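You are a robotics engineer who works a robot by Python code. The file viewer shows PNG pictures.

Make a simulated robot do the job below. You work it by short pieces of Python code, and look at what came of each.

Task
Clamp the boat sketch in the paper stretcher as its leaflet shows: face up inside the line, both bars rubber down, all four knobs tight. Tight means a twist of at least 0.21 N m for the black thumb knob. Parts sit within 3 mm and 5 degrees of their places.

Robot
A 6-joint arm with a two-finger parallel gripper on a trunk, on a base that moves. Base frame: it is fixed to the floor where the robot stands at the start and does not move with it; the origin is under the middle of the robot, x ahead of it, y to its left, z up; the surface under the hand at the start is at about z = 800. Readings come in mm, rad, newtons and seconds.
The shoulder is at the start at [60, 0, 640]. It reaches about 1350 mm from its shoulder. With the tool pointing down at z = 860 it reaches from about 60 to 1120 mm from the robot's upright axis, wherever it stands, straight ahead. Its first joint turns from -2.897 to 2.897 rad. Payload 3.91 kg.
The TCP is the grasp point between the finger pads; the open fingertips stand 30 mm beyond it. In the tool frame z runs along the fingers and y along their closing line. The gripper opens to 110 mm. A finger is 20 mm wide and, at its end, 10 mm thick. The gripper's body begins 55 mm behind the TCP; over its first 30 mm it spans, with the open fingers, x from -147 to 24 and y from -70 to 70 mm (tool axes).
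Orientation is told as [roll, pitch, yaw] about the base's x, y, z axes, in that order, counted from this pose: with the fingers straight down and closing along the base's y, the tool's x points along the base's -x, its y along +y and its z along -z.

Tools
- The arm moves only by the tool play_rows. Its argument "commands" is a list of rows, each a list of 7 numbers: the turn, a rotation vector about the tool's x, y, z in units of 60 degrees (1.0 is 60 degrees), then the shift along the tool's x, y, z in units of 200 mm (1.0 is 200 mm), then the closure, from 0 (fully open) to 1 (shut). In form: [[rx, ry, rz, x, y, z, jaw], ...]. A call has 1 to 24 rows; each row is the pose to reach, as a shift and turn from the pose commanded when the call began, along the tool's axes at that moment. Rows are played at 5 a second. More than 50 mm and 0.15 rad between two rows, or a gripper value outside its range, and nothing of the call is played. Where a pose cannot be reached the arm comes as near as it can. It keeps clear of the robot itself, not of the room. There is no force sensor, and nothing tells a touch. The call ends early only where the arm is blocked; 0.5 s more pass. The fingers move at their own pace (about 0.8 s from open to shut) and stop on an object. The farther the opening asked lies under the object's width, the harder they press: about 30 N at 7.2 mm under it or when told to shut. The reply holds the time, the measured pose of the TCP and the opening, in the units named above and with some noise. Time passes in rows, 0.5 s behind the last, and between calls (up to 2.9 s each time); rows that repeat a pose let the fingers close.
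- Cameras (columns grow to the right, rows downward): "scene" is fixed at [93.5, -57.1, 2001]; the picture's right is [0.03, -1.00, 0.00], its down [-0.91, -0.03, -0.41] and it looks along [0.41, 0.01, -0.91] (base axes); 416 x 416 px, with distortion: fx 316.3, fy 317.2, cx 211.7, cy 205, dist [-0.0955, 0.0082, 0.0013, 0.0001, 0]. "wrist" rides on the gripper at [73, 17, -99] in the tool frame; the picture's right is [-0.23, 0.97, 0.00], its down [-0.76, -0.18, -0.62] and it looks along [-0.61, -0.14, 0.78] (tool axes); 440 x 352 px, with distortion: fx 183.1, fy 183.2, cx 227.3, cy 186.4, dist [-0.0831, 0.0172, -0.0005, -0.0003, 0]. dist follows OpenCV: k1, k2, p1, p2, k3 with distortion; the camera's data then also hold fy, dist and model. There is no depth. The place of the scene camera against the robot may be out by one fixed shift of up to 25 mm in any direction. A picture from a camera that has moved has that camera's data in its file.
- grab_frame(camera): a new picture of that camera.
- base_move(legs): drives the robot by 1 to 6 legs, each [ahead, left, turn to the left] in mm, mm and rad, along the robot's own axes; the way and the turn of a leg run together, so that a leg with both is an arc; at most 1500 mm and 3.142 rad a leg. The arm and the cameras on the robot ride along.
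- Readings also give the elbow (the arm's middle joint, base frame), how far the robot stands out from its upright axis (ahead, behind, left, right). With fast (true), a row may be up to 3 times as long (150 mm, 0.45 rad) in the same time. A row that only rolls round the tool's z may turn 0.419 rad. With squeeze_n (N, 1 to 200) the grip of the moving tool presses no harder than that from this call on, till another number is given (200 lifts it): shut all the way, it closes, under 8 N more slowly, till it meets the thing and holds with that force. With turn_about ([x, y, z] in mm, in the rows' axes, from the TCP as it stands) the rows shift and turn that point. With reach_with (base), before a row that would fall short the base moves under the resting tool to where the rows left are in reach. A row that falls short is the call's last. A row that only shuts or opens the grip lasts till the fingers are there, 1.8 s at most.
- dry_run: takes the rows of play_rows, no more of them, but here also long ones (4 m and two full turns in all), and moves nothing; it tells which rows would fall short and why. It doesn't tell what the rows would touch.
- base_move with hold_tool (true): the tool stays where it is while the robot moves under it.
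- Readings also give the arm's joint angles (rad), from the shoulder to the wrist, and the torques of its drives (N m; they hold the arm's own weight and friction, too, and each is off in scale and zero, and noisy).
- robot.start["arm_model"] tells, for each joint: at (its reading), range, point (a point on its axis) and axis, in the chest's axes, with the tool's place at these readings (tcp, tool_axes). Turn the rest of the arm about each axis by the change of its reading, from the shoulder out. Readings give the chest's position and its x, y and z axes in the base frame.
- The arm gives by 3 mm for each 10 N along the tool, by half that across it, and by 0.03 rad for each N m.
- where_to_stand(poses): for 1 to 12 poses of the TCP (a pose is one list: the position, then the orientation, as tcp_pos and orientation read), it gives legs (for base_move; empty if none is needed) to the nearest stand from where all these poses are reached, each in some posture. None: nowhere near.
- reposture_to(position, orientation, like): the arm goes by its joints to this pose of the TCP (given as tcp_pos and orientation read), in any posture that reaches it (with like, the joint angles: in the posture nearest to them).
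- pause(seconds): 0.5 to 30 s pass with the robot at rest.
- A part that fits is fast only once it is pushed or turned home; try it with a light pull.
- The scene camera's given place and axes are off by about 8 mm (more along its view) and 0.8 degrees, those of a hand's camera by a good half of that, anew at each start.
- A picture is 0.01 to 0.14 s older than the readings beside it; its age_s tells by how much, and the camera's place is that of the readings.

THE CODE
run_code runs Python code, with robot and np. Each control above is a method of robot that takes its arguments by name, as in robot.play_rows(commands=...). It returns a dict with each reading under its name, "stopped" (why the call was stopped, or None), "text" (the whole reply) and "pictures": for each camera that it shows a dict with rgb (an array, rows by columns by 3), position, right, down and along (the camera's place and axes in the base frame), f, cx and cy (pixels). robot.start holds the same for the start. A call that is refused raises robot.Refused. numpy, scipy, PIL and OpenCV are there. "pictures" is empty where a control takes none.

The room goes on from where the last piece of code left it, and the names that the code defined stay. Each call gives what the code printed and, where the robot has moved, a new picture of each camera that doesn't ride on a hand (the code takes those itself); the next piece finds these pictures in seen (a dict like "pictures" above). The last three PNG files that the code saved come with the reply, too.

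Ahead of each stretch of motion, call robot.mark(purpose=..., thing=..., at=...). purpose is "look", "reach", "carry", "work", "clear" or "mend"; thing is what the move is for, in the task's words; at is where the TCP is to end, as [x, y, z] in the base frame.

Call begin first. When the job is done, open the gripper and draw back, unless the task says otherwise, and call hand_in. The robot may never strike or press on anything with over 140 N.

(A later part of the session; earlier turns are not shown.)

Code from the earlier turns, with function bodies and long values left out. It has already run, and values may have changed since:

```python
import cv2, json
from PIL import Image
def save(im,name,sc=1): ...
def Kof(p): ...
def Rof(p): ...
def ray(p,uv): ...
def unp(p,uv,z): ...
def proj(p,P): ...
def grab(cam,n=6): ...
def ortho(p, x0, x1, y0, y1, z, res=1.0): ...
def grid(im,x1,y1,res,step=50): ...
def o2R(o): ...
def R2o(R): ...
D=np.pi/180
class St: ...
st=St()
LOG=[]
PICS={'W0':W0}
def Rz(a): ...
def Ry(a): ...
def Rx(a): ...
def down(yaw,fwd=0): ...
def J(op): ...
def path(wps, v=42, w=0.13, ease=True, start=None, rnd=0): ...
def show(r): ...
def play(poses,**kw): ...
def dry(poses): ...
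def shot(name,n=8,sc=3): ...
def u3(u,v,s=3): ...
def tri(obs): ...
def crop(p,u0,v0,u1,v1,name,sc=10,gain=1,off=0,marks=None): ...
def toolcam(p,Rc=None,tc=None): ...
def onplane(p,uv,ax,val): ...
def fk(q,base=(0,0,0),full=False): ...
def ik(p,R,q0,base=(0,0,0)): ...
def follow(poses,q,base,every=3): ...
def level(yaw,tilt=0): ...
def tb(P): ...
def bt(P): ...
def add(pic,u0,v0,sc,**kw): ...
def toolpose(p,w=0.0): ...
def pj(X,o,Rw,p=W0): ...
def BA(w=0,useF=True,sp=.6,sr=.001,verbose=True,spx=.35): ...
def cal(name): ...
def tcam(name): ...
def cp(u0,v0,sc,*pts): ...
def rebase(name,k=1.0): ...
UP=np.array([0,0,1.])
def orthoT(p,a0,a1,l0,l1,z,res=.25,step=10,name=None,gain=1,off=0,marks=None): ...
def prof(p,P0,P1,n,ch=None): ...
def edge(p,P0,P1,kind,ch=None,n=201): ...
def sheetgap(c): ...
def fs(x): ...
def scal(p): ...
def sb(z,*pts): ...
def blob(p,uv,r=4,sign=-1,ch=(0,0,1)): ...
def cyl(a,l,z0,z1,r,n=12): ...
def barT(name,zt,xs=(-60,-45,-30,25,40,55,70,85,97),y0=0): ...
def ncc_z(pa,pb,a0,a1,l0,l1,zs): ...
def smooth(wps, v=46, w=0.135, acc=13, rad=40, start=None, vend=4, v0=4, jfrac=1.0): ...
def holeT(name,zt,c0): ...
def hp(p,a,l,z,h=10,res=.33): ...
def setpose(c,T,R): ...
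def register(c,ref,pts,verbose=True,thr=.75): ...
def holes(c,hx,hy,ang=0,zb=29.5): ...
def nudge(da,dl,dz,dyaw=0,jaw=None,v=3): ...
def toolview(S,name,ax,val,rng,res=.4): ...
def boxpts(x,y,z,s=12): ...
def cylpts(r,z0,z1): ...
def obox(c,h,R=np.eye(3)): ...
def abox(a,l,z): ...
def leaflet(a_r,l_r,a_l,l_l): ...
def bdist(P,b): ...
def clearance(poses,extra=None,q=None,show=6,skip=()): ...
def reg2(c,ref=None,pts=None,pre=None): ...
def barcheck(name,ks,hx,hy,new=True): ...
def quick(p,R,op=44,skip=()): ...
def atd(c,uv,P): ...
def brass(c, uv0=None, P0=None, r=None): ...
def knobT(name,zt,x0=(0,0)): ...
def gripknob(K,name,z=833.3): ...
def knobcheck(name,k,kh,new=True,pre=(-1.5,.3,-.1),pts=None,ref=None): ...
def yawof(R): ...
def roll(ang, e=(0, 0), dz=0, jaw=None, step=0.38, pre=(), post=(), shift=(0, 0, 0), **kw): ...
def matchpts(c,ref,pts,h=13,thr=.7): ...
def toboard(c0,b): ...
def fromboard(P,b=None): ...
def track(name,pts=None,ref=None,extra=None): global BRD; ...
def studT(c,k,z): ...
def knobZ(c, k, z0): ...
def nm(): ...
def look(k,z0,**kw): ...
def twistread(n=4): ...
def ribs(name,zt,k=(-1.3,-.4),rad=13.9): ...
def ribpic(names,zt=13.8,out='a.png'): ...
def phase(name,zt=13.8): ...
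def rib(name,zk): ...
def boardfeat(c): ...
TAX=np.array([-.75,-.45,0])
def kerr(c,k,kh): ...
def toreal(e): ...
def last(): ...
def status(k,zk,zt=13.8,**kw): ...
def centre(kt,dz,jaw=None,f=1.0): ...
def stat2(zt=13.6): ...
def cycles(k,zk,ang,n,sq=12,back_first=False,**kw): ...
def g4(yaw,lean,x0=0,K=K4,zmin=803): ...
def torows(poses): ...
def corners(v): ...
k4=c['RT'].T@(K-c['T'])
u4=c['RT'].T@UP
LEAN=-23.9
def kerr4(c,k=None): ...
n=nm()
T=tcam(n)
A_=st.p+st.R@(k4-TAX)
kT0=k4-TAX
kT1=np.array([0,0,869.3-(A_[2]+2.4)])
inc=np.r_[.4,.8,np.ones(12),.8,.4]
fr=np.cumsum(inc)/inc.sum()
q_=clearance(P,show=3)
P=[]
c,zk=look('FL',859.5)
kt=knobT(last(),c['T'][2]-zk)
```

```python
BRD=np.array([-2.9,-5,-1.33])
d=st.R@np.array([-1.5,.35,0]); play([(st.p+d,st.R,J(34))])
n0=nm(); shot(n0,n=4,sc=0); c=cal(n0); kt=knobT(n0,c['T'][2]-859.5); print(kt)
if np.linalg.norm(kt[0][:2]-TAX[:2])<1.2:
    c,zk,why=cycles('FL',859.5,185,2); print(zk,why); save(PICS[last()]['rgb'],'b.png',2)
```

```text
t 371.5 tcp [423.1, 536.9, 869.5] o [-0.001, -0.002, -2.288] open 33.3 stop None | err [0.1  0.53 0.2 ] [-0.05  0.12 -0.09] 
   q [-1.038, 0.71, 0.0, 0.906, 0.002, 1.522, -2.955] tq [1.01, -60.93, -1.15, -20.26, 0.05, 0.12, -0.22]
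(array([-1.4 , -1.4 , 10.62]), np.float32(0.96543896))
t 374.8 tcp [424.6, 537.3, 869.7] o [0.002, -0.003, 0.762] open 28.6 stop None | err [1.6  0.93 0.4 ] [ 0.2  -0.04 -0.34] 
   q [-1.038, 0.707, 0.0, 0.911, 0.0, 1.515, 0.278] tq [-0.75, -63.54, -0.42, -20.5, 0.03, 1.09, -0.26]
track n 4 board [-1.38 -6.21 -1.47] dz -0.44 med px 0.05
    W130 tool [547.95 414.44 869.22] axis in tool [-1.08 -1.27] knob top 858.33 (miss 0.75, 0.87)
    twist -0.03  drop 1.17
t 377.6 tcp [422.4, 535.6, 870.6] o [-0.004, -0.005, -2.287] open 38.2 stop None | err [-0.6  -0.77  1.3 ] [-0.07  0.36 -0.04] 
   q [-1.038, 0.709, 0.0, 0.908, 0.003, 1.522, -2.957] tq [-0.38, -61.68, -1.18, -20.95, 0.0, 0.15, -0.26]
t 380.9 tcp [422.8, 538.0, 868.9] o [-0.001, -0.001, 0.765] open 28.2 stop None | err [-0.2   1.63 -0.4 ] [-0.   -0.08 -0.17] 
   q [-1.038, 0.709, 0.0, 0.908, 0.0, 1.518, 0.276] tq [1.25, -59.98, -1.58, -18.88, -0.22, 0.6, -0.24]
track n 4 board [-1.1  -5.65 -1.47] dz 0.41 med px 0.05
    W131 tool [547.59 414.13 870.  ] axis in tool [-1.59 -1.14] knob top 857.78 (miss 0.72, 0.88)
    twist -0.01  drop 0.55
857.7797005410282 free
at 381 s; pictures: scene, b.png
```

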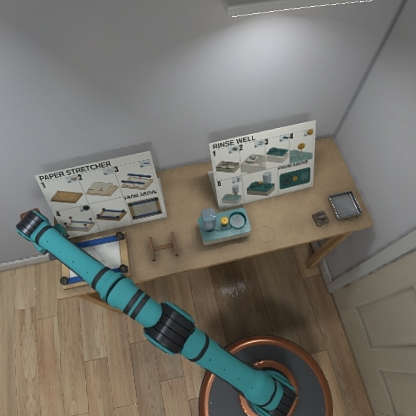

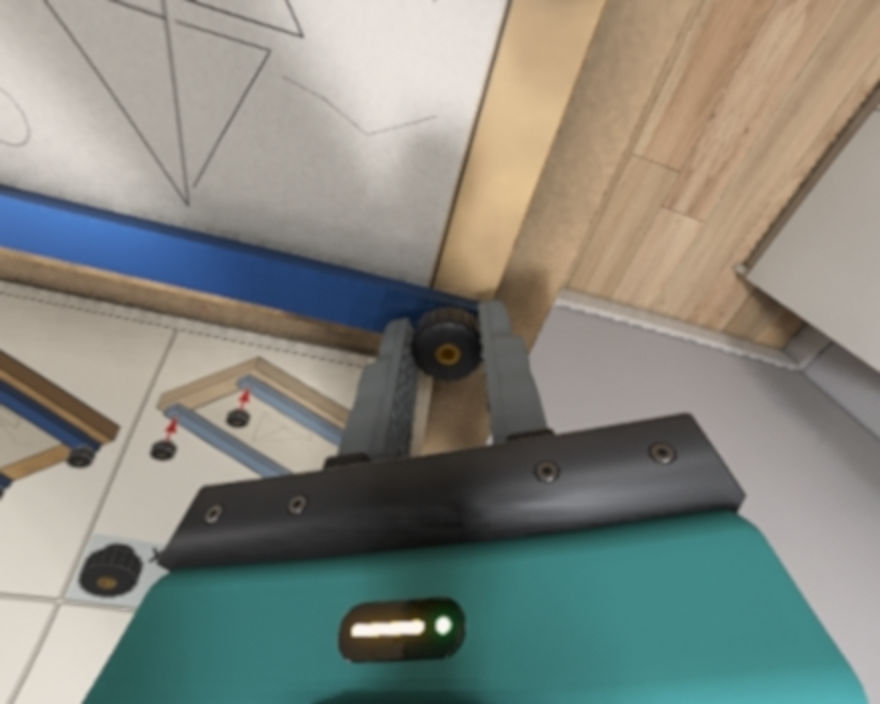

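```python
c,zk,why=cycles('FL',zk,185,5,back_first=True); print(zk,why); save(PICS[last()]['rgb'],'b.png',2); print(knobT(last(),c['T'][2]-zk))
```

```text
t 383.8 tcp [422.6, 536.0, 870.6] o [-0.001, 0.007, -2.285] open 38.3 stop None | err [-0.4  -0.37  1.3 ] [ 0.34 -0.22  0.08] 
   q [-1.038, 0.705, 0.0, 0.915, 0.0, 1.511, -2.957] tq [1.15, -60.86, -1.37, -19.82, 0.04, 0.15, -0.27]
t 387.1 tcp [422.5, 537.9, 870.5] o [0.002, 0.0, 0.77] open 28.3 stop None | err [-0.5   1.53  1.2 ] [0.08 0.08 0.12] 
   q [-1.038, 0.71, 0.0, 0.906, 0.0, 1.52, 0.271] tq [1.35, -61.26, -0.89, -21.32, 0.21, 0.15, -0.29]
track n 4 board [-1.06 -6.22 -1.44] dz -0.30 med px 0.05
    W132 tool [547.63 414.19 869.9 ] axis in tool [-1.56 -1.22] knob top 857.62 (miss 0.79, 0.88)
    twist -0.06  drop 0.16
t 389.9 tcp [422.0, 537.5, 870.7] o [0.001, -0.002, -2.287] open 38.3 stop None | err [-1.    1.13  1.4 ] [-0.12  0.03 -0.04] 
   q [-1.04, 0.709, 0.0, 0.908, -0.002, 1.522, -2.955] tq [1.15, -62.61, -0.9, -20.89, 0.11, 0.09, -0.2]
t 393.2 tcp [423.0, 538.3, 870.4] o [0.003, 0.003, 0.764] open 28.7 stop None | err [0.   1.93 1.1 ] [ 0.    0.24 -0.23] 
   q [-1.038, 0.71, 0.0, 0.906, 0.003, 1.52, 0.276] tq [1.51, -61.58, -0.65, -19.86, -0.29, 0.75, -0.21]
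track n 4 board [-0.91 -5.78 -1.62] dz 1.12 med px 0.04
    W133 tool [548.14 414.46 869.41] axis in tool [-1.   -1.21] knob top 856.68 (miss 0.65, 0.88)
    twist 0.02  drop 0.94
t 396.0 tcp [419.8, 536.6, 869.8] o [-0.001, -0.004, -2.286] open 37.7 stop None | err [-3.2   0.23  0.5 ] [-0.14  0.19  0.02] 
   q [-1.04, 0.709, 0.0, 0.908, 0.0, 1.524, -2.955] tq [0.1, -60.98, -1.02, -20.96, 0.1, 0.06, -0.13]
t 399.3 tcp [423.8, 536.8, 869.2] o [0.005, 0.003, 0.768] open 28.8 stop None | err [ 0.8   0.43 -0.1 ] [0.09 0.32 0.  ] 
   q [-1.037, 0.71, 0.0, 0.906, 0.003, 1.52, 0.269] tq [1.51, -62.68, -0.82, -20.82, -0.16, 0.62, -0.23]
track n 4 board [-0.38 -5.86 -1.56] dz -0.33 med px 0.06
    W134 tool [548.17 414.42 869.5 ] axis in tool [-1.  -1.2] knob top 856.52 (miss 0.79, 0.88)
    twist 0.00  drop 0.15
t 402.1 tcp [421.4, 537.1, 870.0] o [0.001, -0.006, -2.287] open 37.9 stop None | err [-1.6   0.73  0.7 ] [-0.3   0.18 -0.04] 
   q [-1.04, 0.71, 0.0, 0.904, 0.0, 1.525, -2.955] tq [-0.41, -61.18, -1.35, -20.12, 0.15, 0.11, -0.17]
t 405.8 tcp [423.7, 537.6, 869.2] o [0.0, -0.002, 0.77] open 28.6 stop None | err [ 0.7   1.23 -0.1 ] [ 0.08 -0.08  0.12] 
   q [-1.038, 0.709, 0.0, 0.909, 0.002, 1.517, 0.271] tq [1.13, -63.74, -1.48, -19.56, -0.22, 0.57, -0.21]
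track n 4 board [-0.44 -5.52 -1.48] dz 0.02 med px 0.03
    W135 tool [547.82 414.22 869.67] axis in tool [-1.31 -1.15] knob top 855.98 (miss 0.72, 0.88)
    twist 0.02  drop 0.55
t 408.6 tcp [421.3, 536.2, 869.6] o [-0.002, -0.003, -2.289] open 37.9 stop None | err [-1.7  -0.17  0.3 ] [-0.05  0.2  -0.15] 
   q [-1.038, 0.707, 0.0, 0.913, 0.002, 1.517, -2.955] tq [-1.08, -61.78, -1.12, -21.07, 0.12, 0.05, -0.21]
t 411.9 tcp [422.3, 537.0, 868.3] o [0.003, -0.002, 0.766] open 29.0 stop None | err [-0.7   0.63 -1.  ] [ 0.2   0.04 -0.11] 
   q [-1.038, 0.707, 0.0, 0.911, 0.002, 1.515, 0.272] tq [-0.65, -65.56, -1.08, -21.3, 0.11, 1.15, -0.36]
track n 3 board [-2.33 -6.07 -1.63] dz 0.15 med px 0.10
    W136 tool [548.52 414.53 868.1 ] axis in tool [-0.56 -1.08] knob top 854.64 (miss 0.58, 0.87)
    twist -0.13  drop 1.33
854.6442908010829 free
(array([-0.6 , -0.4 , 13.45]), np.float32(0.87662834))
at 412 s; pictures: scene, b.png
```

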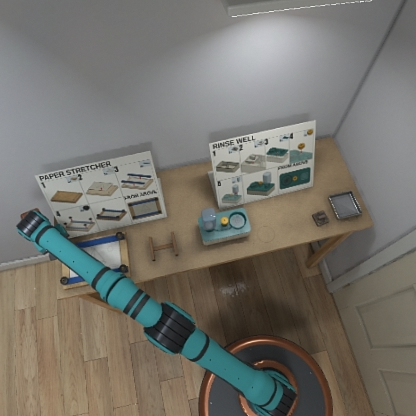

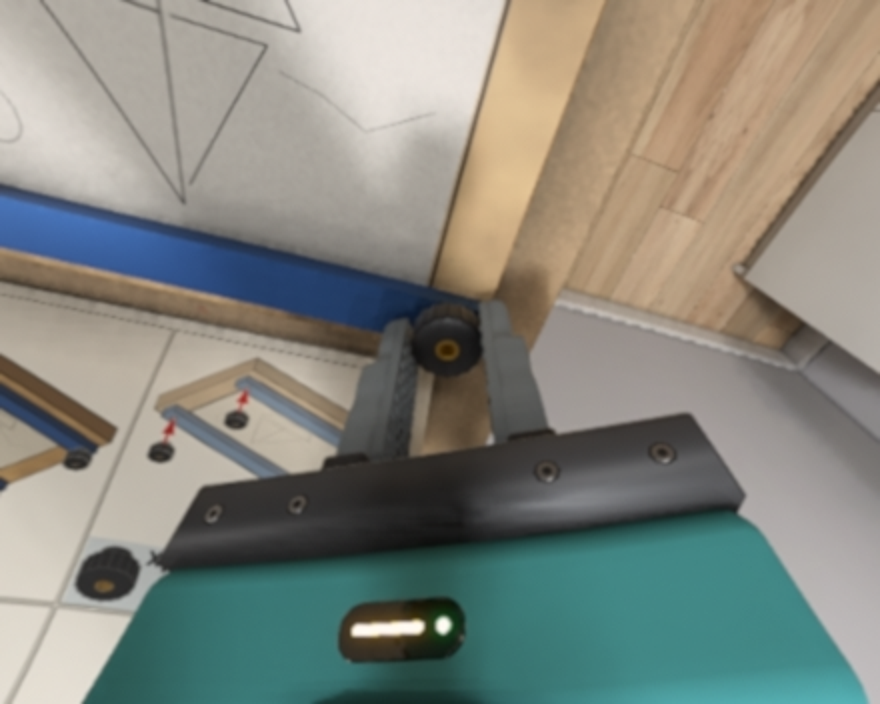

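```python
roll(-185,jaw=J(38),pre=[J(38)],step=.415)
n0=nm(); shot(n0,n=4,sc=0); print(n0,knobT(n0,13.8),phase(n0))
roll(170,jaw=1.0,pre=[1.0],step=.35,squeeze_n=200)
n=stat2(13.8); save(PICS[n]['rgb'],'a.png',2)
```

```text
t 414.7 tcp [422.1, 536.9, 869.5] o [-0.003, -0.002, -2.289] open 37.7 stop None | err [-0.9   0.53  0.2 ] [ 0.03  0.2  -0.15] 
   q [-1.038, 0.707, 0.0, 0.909, 0.002, 1.52, -2.955] tq [-0.02, -61.5, -1.35, -21.09, 0.05, 0.14, -0.24]
W137 (array([-1.4,  0. , 13.8]), np.float32(0.97008866)) -0.8784807412162924
t 417.8 tcp [422.2, 537.0, 869.4] o [0.0, 0.002, 1.048] open 28.0 stop None | err [-0.8   0.63  0.1 ] [-0.1   0.06  1.05] 
   q [-1.04, 0.709, 0.0, 0.909, 0.0, 1.52, -0.005] tq [1.22, -62.12, -0.39, -21.02, 0.39, 0.04, -0.03]
    W138 twist 0.20 lag 1.05 phase 1.7 yaw 59 [-1.2 -0.4 13.8]
at 418 s; pictures: scene, a.png
```

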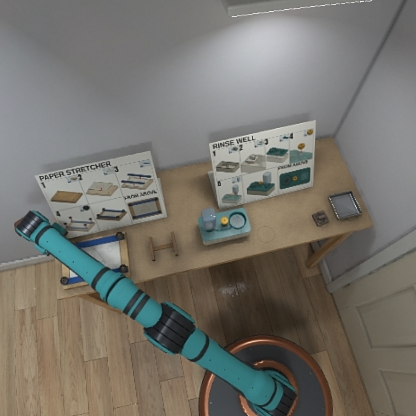

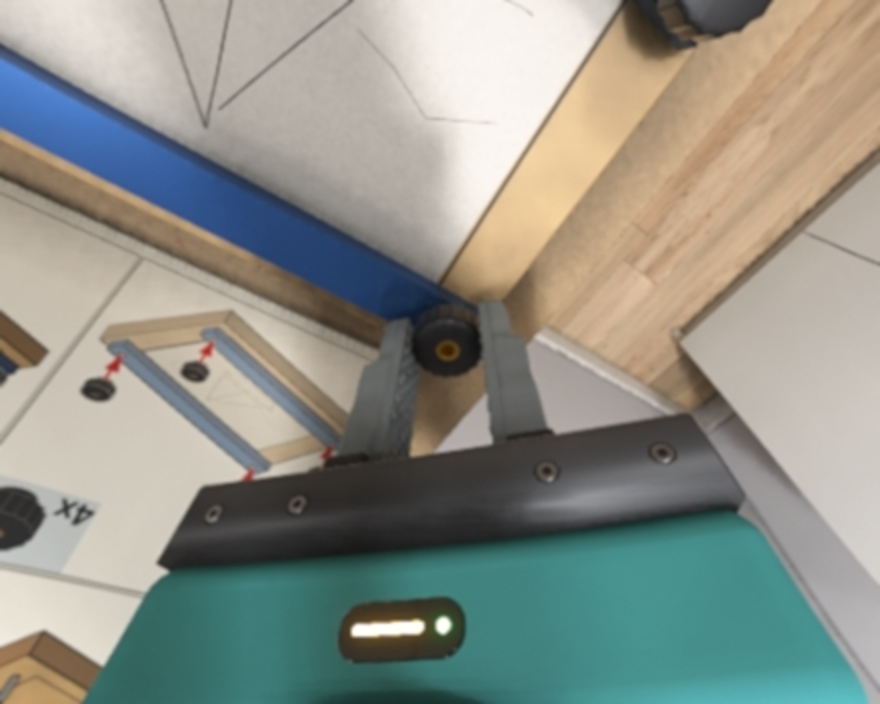

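```python
roll(14,jaw=1.0,step=.25); n2=stat2(13.8); ribpic([n0,n,n2],out='b.png')
```

```text
t 418.7 tcp [422.2, 536.9, 869.4] o [0.001, 0.006, 0.795] open 28.5 stop None | err [-0.8   0.53  0.1 ] [-0.2   0.28  0.55] 
   q [-1.038, 0.709, 0.0, 0.908, 0.002, 1.524, 0.246] tq [1.09, -61.59, -0.91, -21.39, 0.17, -0.18, -0.07]
    W139 twist 0.16 lag 0.55 phase 9.3 yaw 45 [-1.2 -0.4 13.8]
W137 N 18 phase(18) -0.9 deg
W138 N 17 phase(18) 1.7 deg
W139 N 18 phase(18) 9.3 deg
at 419 s; pictures: scene, b.png
```

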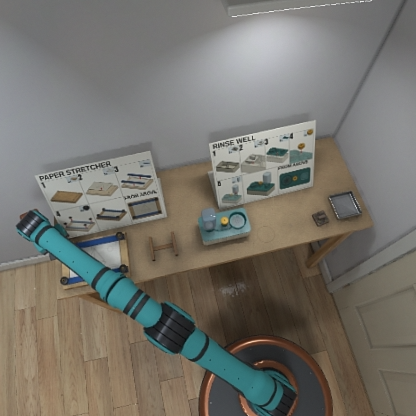

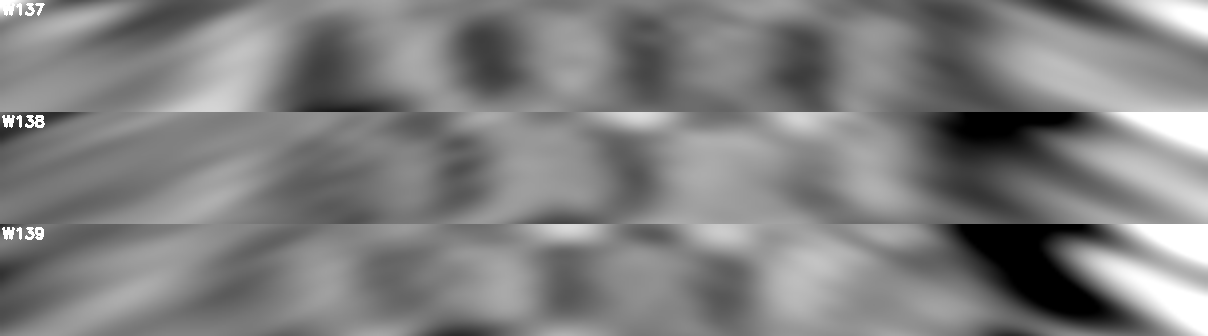

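```python
def brisk(degs,pre=(),**kw):
    rows=[[0,0,0,0,0,0,float(j)] for j in pre]+[[0,0,float(a/60),0,0,0,1.0] for a in np.cumsum(degs)]
    r=robot.play_rows(commands=rows,**kw); st.R=st.R@Rz(sum(degs)*D); st.jaw=1.0; st.last=r
    LOG.append({k:v for k,v in r.items() if k!='pictures'}); show(r)
    if r['stopped']: print(r['text']); raise RuntimeError('stopped')
roll(-130,jaw=J(38),pre=[J(38)],step=.415)
n0=nm(); shot(n0,n=4,sc=0); print(n0,knobT(n0,13.8),phase(n0))
brisk([8,13,13,16],pre=[1.0],squeeze_n=200); n=stat2(13.8); c=track(n)
ribpic([n0,n],out='b.png'); save(PICS[n]['rgb'],'a.png',2)
```

```text
t 421.1 tcp [423.9, 536.5, 870.4] o [0.001, 0.002, 3.057] open 37.6 stop None | err [0.9  0.13 1.1 ] [-0.07 -0.11  0.15] 
   q [-1.038, 0.709, 0.0, 0.909, -0.002, 1.52, -2.016] tq [0.82, -61.44, -1.13, -20.89, 0.07, 0.12, -0.34]
W140 (array([-1.6, -0.4, 13.8]), np.float32(0.8873605)) -0.16030802868296393
t 423.0 tcp [423.5, 534.4, 870.1] o [0.002, 0.002, 2.194] open 28.1 stop None | err [ 0.5  -1.97  0.8 ] [-0.16  0.03  0.71] 
   q [-1.038, 0.709, 0.0, 0.909, -0.002, 1.522, -1.154] tq [-0.7, -60.85, -0.62, -22.21, 0.53, -0.94, 0.08]
    W141 twist 0.31 lag 0.71 phase 7.8 yaw 125 [-2.2 -0.2 13.8]
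track n 8 board [-3.3  -6.17 -1.41] dz -0.36 med px 0.07
W140 N 18 phase(18) -0.2 deg
W141 N 19 phase(18) 7.8 deg
at 423 s; pictures: scene, b.png, a.png
```

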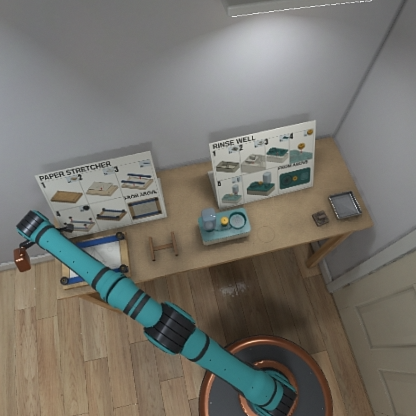

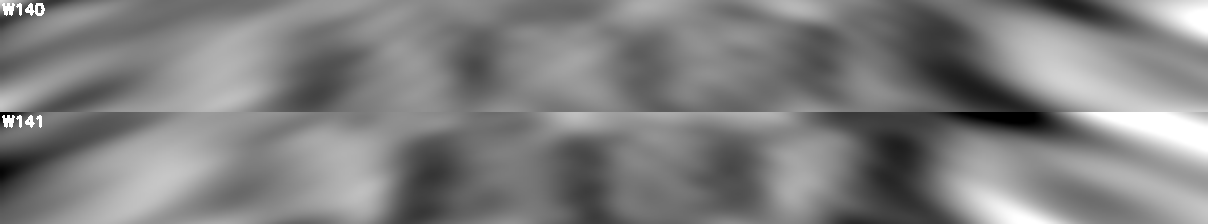

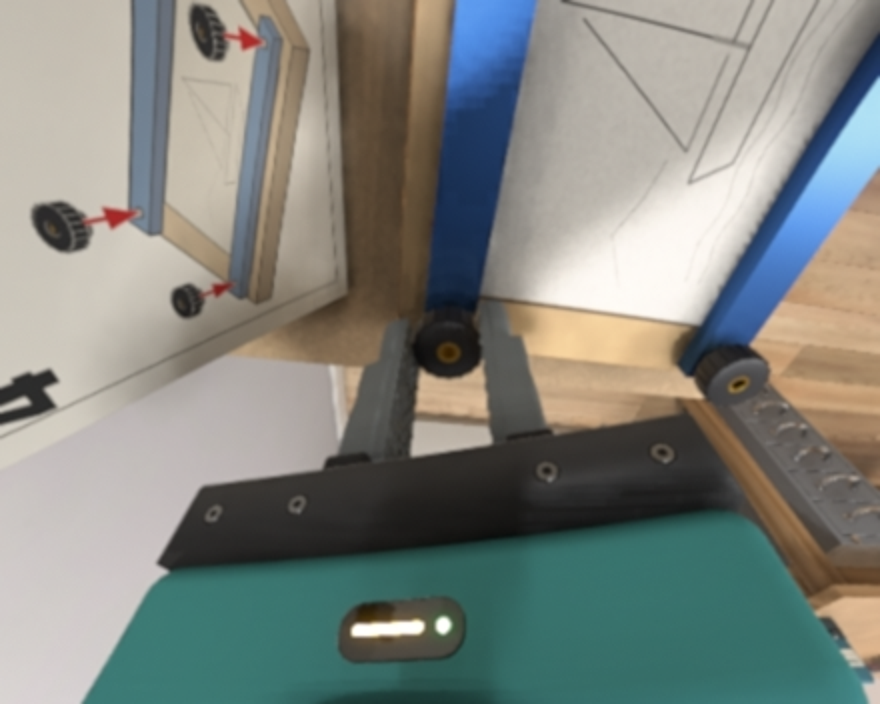

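```python
h=bt([548.8,182.3,884]); p0=st.p.copy()
P=[(p0,st.R,J(42))]+smooth([(p0+UP*27,down(130),J(44)),(h+UP*12,down(213),J(44)),(h,down(218),J(44))],start=(p0,st.R,J(42)),w=.14,rad=22)
print(len(P)); clearance(P,show=4)
for p_,R_,j_ in P[:5]+P[-4:]: print(np.round(tb(p_),1), round(float(yawof(R_)),1))
robot.mark(purpose='clear',thing='fourth knob',at=[float(x) for x in p0+UP*27]); play(P[:1])
robot.mark(purpose='reach',thing='third knob',at=[float(x) for x in h-UP*15]); play(P[1:])
BRD=np.array([-3.3,-3.5,-1.3]); c,zk=look('FR',855.9); save(PICS[last()]['rgb'],'a.png',2)
kt=knobT(last(),c['T'][2]-855.9); print(kt)
```

```text
16
clear [(('fing', 'ps0'), 28, 0), (('cam', 'ps0'), 39, 15), (('body', 'ps0'), 44, 0), (('neck', 'ps0'), 90, 0)] unreach [] q7 -2.96..-1.14 q end [-0.84  0.43  0.    1.35  0.    1.36 -2.96]
[549.5 405.7 869.3] 125.0
[549.5 405.7 878.9] 126.8
[549.5 402.1 893.2] 130.8
[549.5 386.9 896.3] 137.0
[549.4 365.9 896.2] 144.8
[548.9 197.5 896. ] -152.7
[548.8 184.3 894. ] -146.9
[548.8 182.3 887.2] -143.3
[548.8 182.3 884. ] -142.0
t 423.5 tcp [422.8, 536.3, 870.2] o [0.0, -0.005, 2.185] open 42.1 stop None | err [-0.2  -0.07  0.9 ] [0.23 0.16 0.19] 
   q [-1.038, 0.707, 0.0, 0.911, 0.003, 1.517, -1.145] tq [0.66, -61.77, -1.08, -20.82, 0.27, -0.25, -0.21]
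t 427.1 tcp [481.3, 321.4, 884.8] o [-0.004, -0.001, -2.482] open 44.2 stop None | err [0.05 0.75 0.8 ] [ 0.15  0.19 -0.21] 
   q [-0.845, 0.424, 0.0, 1.354, 0.005, 1.36, -2.958] tq [1.1, -48.59, -1.43, -19.94, 0.05, -0.05, -0.32]
track n 6 board [-3.66 -4.66 -1.12] dz 0.70 med px 0.08
    W142 tool [556.21 189.1  884.6 ] axis in tool [-2.91  0.26] knob top 855.90 (miss 0.00, 0.97)
(array([-3. ,  0.2, 28.7]), np.float32(0.9682739))
at 427 s; pictures: scene, a.png
```

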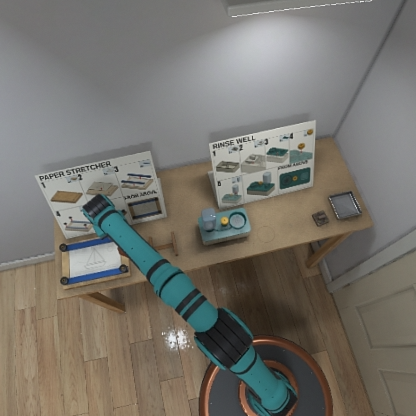

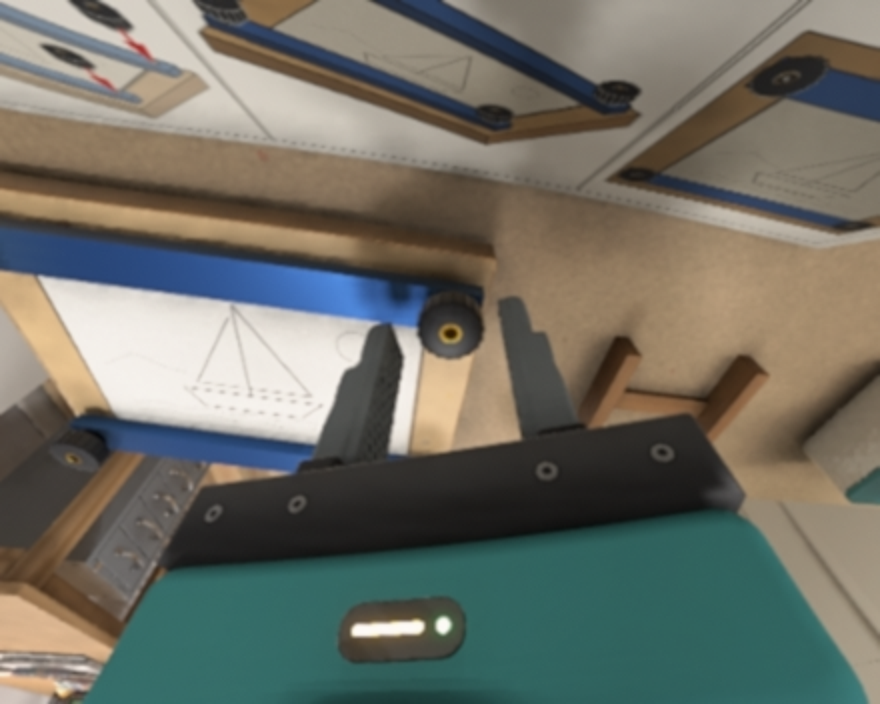

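```python
centre(kt[0],15.5,J(37),f=.75)
n0=nm(); shot(n0,n=4,sc=0); c=cal(n0); kt=knobT(n0,c['T'][2]-855.9); print(n0,tb(c['T']),kt,phase(n0))
if np.linalg.norm(kt[0][:2]-TAX[:2])<1.3:
    robot.mark(purpose='work',thing='third knob',at=[float(x) for x in st.p])
    brisk([13,20,22,22,22,21,20],pre=[1.0],squeeze_n=200); n=stat2(13.4); c=track(n); print(knobZ(c,'FR',855.5))
    ribpic([n0,n],out='b.png'); save(PICS[n]['rgb'],'a.png',2)
```

```text
t 428.3 tcp [480.2, 320.6, 868.4] o [0.001, 0.004, -2.479] open 37.0 stop None | err [-0.02  1.37 -0.1 ] [ 0.1  -0.22 -0.04] 
   q [-0.846, 0.421, 0.0, 1.388, -0.002, 1.325, -2.955] tq [0.25, -48.71, -0.77, -20.58, 0.03, 0.0, -0.25]
W143 [547.52 181.64 868.27] (array([-0.2 , -1.  , 12.37]), np.float32(0.9747885)) 1.3590205207518953
t 430.8 tcp [478.6, 318.5, 868.7] o [0.002, 0.001, 1.372] open 27.5 stop None | err [-1.62 -0.73  0.2 ] [-0.03  0.12  0.61] 
   q [-0.846, 0.422, 0.0, 1.386, 0.002, 1.33, -0.524] tq [1.92, -50.08, -1.17, -20.58, 0.01, 0.24, 0.07]
    W144 twist 0.30 lag 0.61 phase 5.7 yaw 78 [-0.6 -0.4 13.4]
track n 18 board [-3.27 -3.93 -1.71] dz -0.67 med px 0.04
(np.float64(855.6426066074092), np.float64(0.26469385873421275), np.float32(0.903874))
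W143 N 18 phase(18) 1.4 deg
W144 N 19 phase(18) 5.0 deg
at 431 s; pictures: scene, b.png, a.png
```

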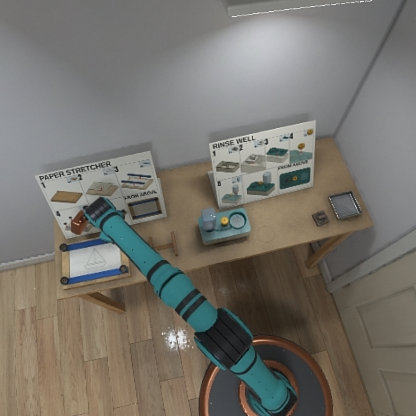

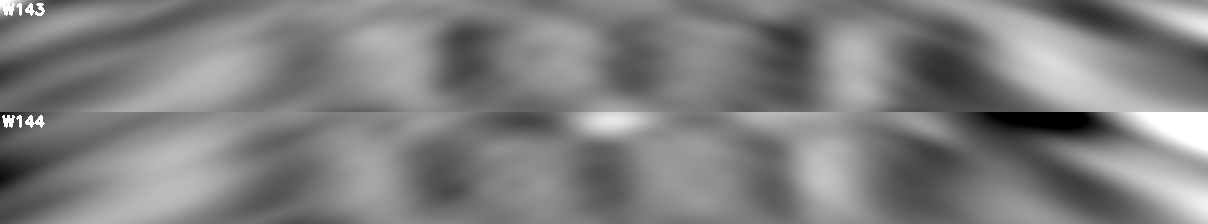

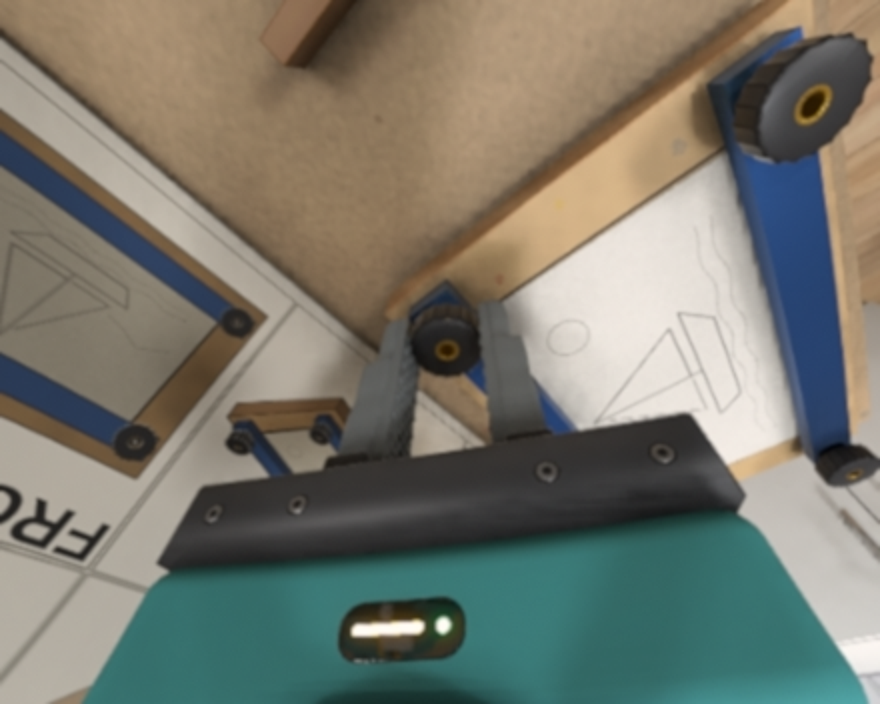

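```python
roll(-110,jaw=J(38),pre=[J(38)],step=.415)
n0=nm(); shot(n0,n=4,sc=0); print(n0,knobT(n0,13.4),phase(n0))
brisk([10,15,17,18],pre=[1.0],squeeze_n=200); n1=stat2(13.4)
brisk([13]); n2=stat2(13.4); c=track(n2); print(knobZ(c,'FR',855.4))
ribpic([n0,n1,n2],out='b.png'); save(PICS[n2]['rgb'],'a.png',2)
```

```text
t 433.0 tcp [479.1, 318.1, 869.1] o [-0.002, -0.002, -2.997] open 37.9 stop None | err [-1.12 -1.13  0.6 ] [0.1  0.13 0.28] 
   q [-0.845, 0.421, 0.0, 1.386, 0.002, 1.326, -2.438] tq [0.28, -46.78, -0.76, -20.67, 0.15, 0.08, -0.15]
W145 (array([-2.4,  0.2, 13.4]), np.float32(0.91234446)) -3.3839661251438415
t 434.9 tcp [478.2, 318.2, 868.9] o [0.003, 0.0, 2.252] open 28.0 stop None | err [-2.02 -1.03  0.4 ] [-0.11  0.13  1.03] 
   q [-0.846, 0.422, 0.0, 1.386, 0.0, 1.332, -1.405] tq [0.83, -46.38, -0.24, -19.62, 0.53, 0.32, 0.22]
    W146 twist 0.45 lag 1.03 phase -1.7 yaw 128 [-1.2 -0.4 13.4]
t 435.6 tcp [479.2, 320.1, 868.2] o [0.004, -0.001, 2.02] open 28.2 stop None | err [-1.02  0.87 -0.3 ] [-0.05  0.23  0.74] 
   q [-0.846, 0.424, 0.0, 1.384, 0.0, 1.333, -1.173] tq [0.7, -46.75, -0.68, -20.05, 0.15, -0.34, 0.02]
    W147 twist 0.25 lag 0.74 phase 6.4 yaw 115 [-0.4 -0.4 13.4]
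track n 3 board [-3.52 -4.33 -1.64] dz -0.16 med px 0.04
(np.float64(855.4), np.float64(1.1718571004216928e-13), np.float32(0.89593065))
W145 N 18 phase(18) -3.4 deg
W146 N 18 phase(18) -1.2 deg
W147 N 18 phase(18) 6.6 deg
at 436 s; pictures: scene, b.png, a.png
```

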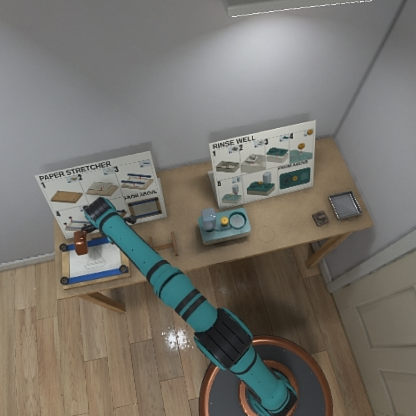

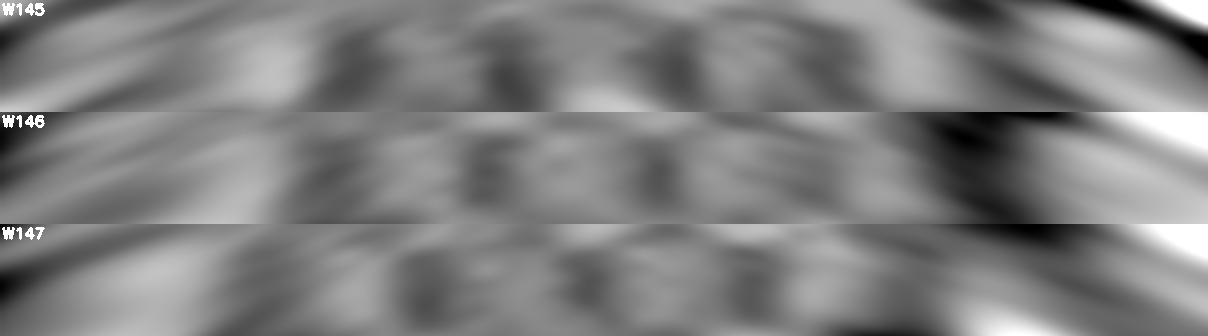

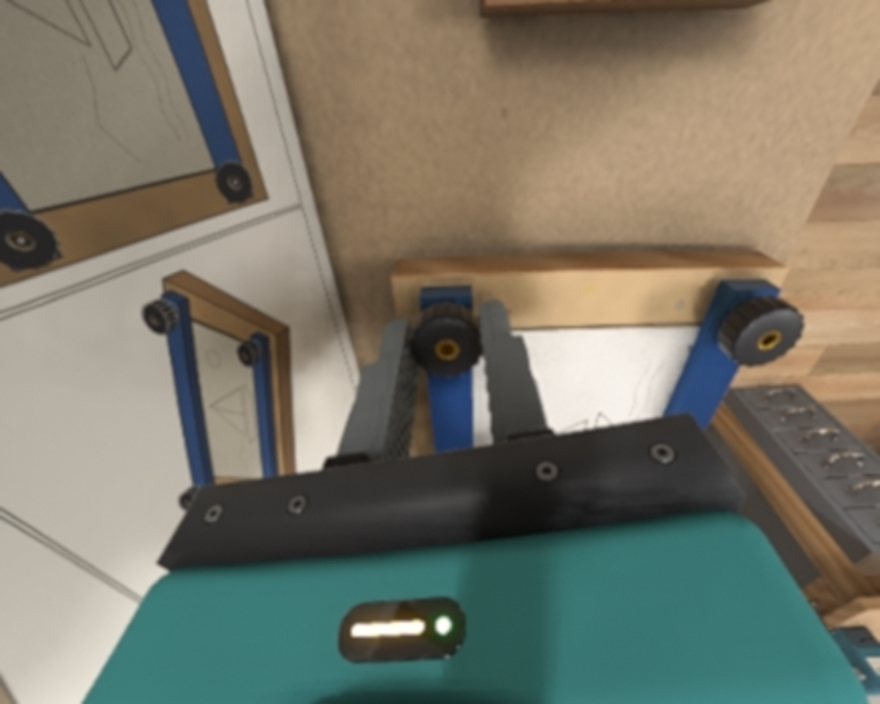

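```python
p0=st.p.copy(); h=bt([440,215,1010])
P=[(p0,st.R,J(44))]+smooth([(p0+UP*45,st.R,J(60)),(h,down(125),J(90))],start=(p0,st.R,J(44)),v=40,rad=25)
clearance(P,show=3)
robot.mark(purpose='clear',thing='paper stretcher',at=[float(x) for x in h]); play(P)
n=nm(); shot(n,sc=2); print(n)
s=grab('scene',10); crop(s,50,220,190,295,'a.png',8,gain=1.1)
```

```text
clear [(('fing', 'ps0'), 30, 0), (('body', 'ps0'), 48, 0), (('neck', 'ps0'), 93, 0)] unreach [] q7 -1.22..-1.16 q end [-0.96  0.3   0.    1.32  0.    1.52 -1.22]
t 438.5 tcp [366.1, 323.9, 1010.0] o [-0.001, 0.003, 2.185] open 90.4 stop None | err [-1.57  0.42  0.  ] [-0.11 -0.15  0.19] 
   q [-0.962, 0.286, 0.0, 1.326, -0.003, 1.525, -1.22] tq [0.56, -40.93, -1.75, -20.76, 0.3, -0.02, -0.3]
W148
at 439 s; pictures: scene, W148.png, a.png
```

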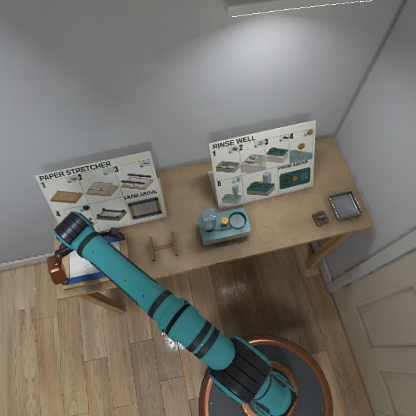

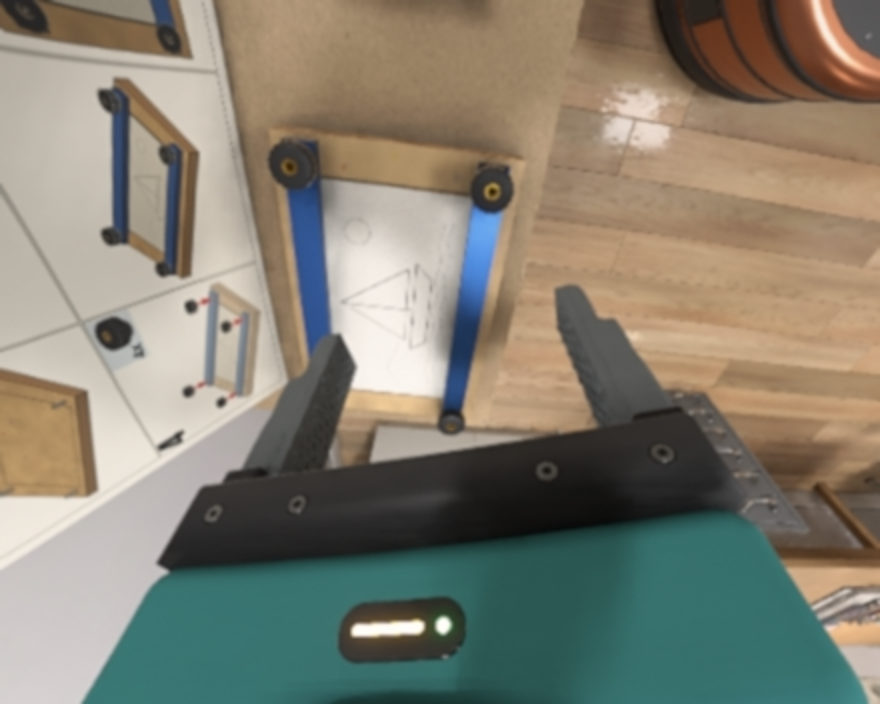

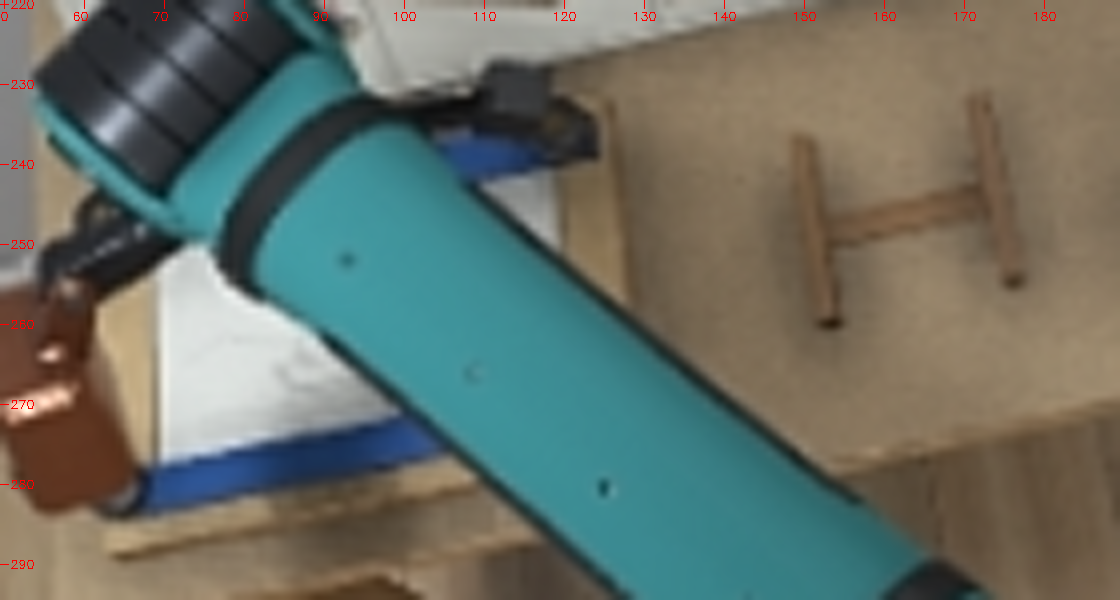

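```python
BRD=np.array([-3.3,-4,-1.7]); cR=track('W144'); BRD=np.array([-3.3,-6.2,-1.4]); cL=track('W141')
a_=orthoT(cR,425,550,180,215,825.3,res=.16,step=10); b_=orthoT(cL,425,550,385,420,825.3,res=.16,step=10)
BRD=np.array([-3,-4,-1.6]); cF=track('W148'); f_=orthoT(cF,395,580,165,435,825.3,res=.16*125/125*1.48,step=20)
H_=min(x.shape[0] for x in(a_,b_,f_)); Image.fromarray(np.hstack([b_[:H_],f_[:H_],a_[:H_]])).save('a.png')
for k in('NR','FR'): print(k,knobZ(cR,k,855.3))
for k in('NL','FL'): print(k,knobZ(cL,k,855.3))
s0_=robot.start['pictures']['scene']['rgb']
Image.fromarray(cv2.resize(np.vstack([s0_[110:300,25:385],s['rgb'][110:300,25:385]]),None,fx=3,fy=3,interpolation=cv2.INTER_CUBIC)).save('b.png')
```

```text
track n 18 board [-3.28 -3.95 -1.71] dz -0.71 med px 0.04
track n 8 board [-3.3  -6.17 -1.41] dz -0.36 med px 0.07
track n 13 board [-2.56 -3.72 -1.66] dz 1.72 med px 0.11
NR (np.float64(855.8365797642773), np.float64(1.1104197467112522), np.float32(0.9385173))
FR (np.float64(855.8201334656762), np.float64(0.16551592295133485), np.float32(0.90475184))
NL (np.float64(855.6894492733418), np.float64(0.4830590242514572), np.float32(0.88899946))
FL (np.float64(856.6685619294345), np.float64(0.24339284099799513), np.float32(0.8209968))
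at 439 s; pictures: a.png, b.png
```

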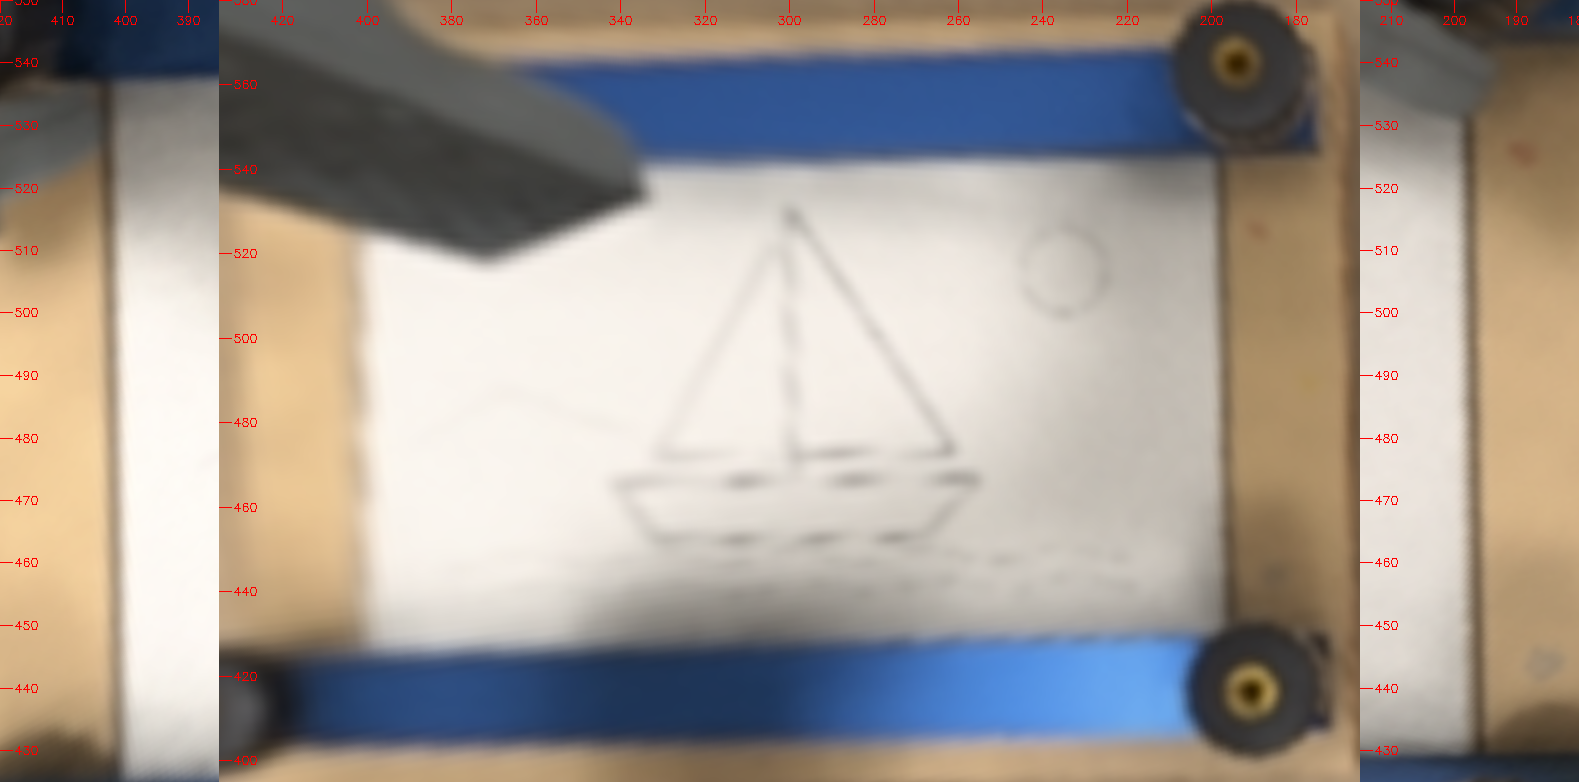

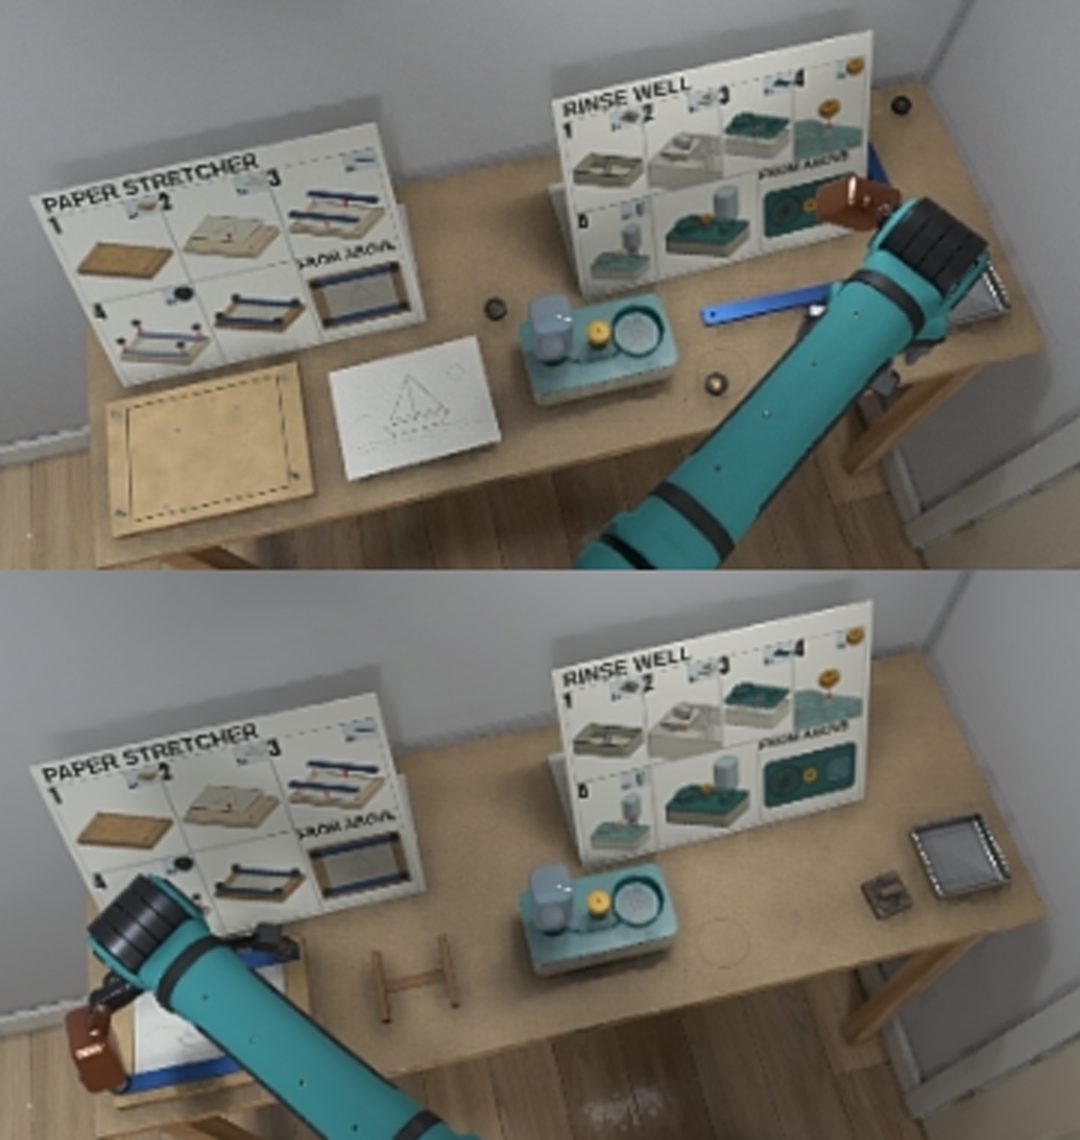

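Request:
hand_in()

```text
Handed in.
```

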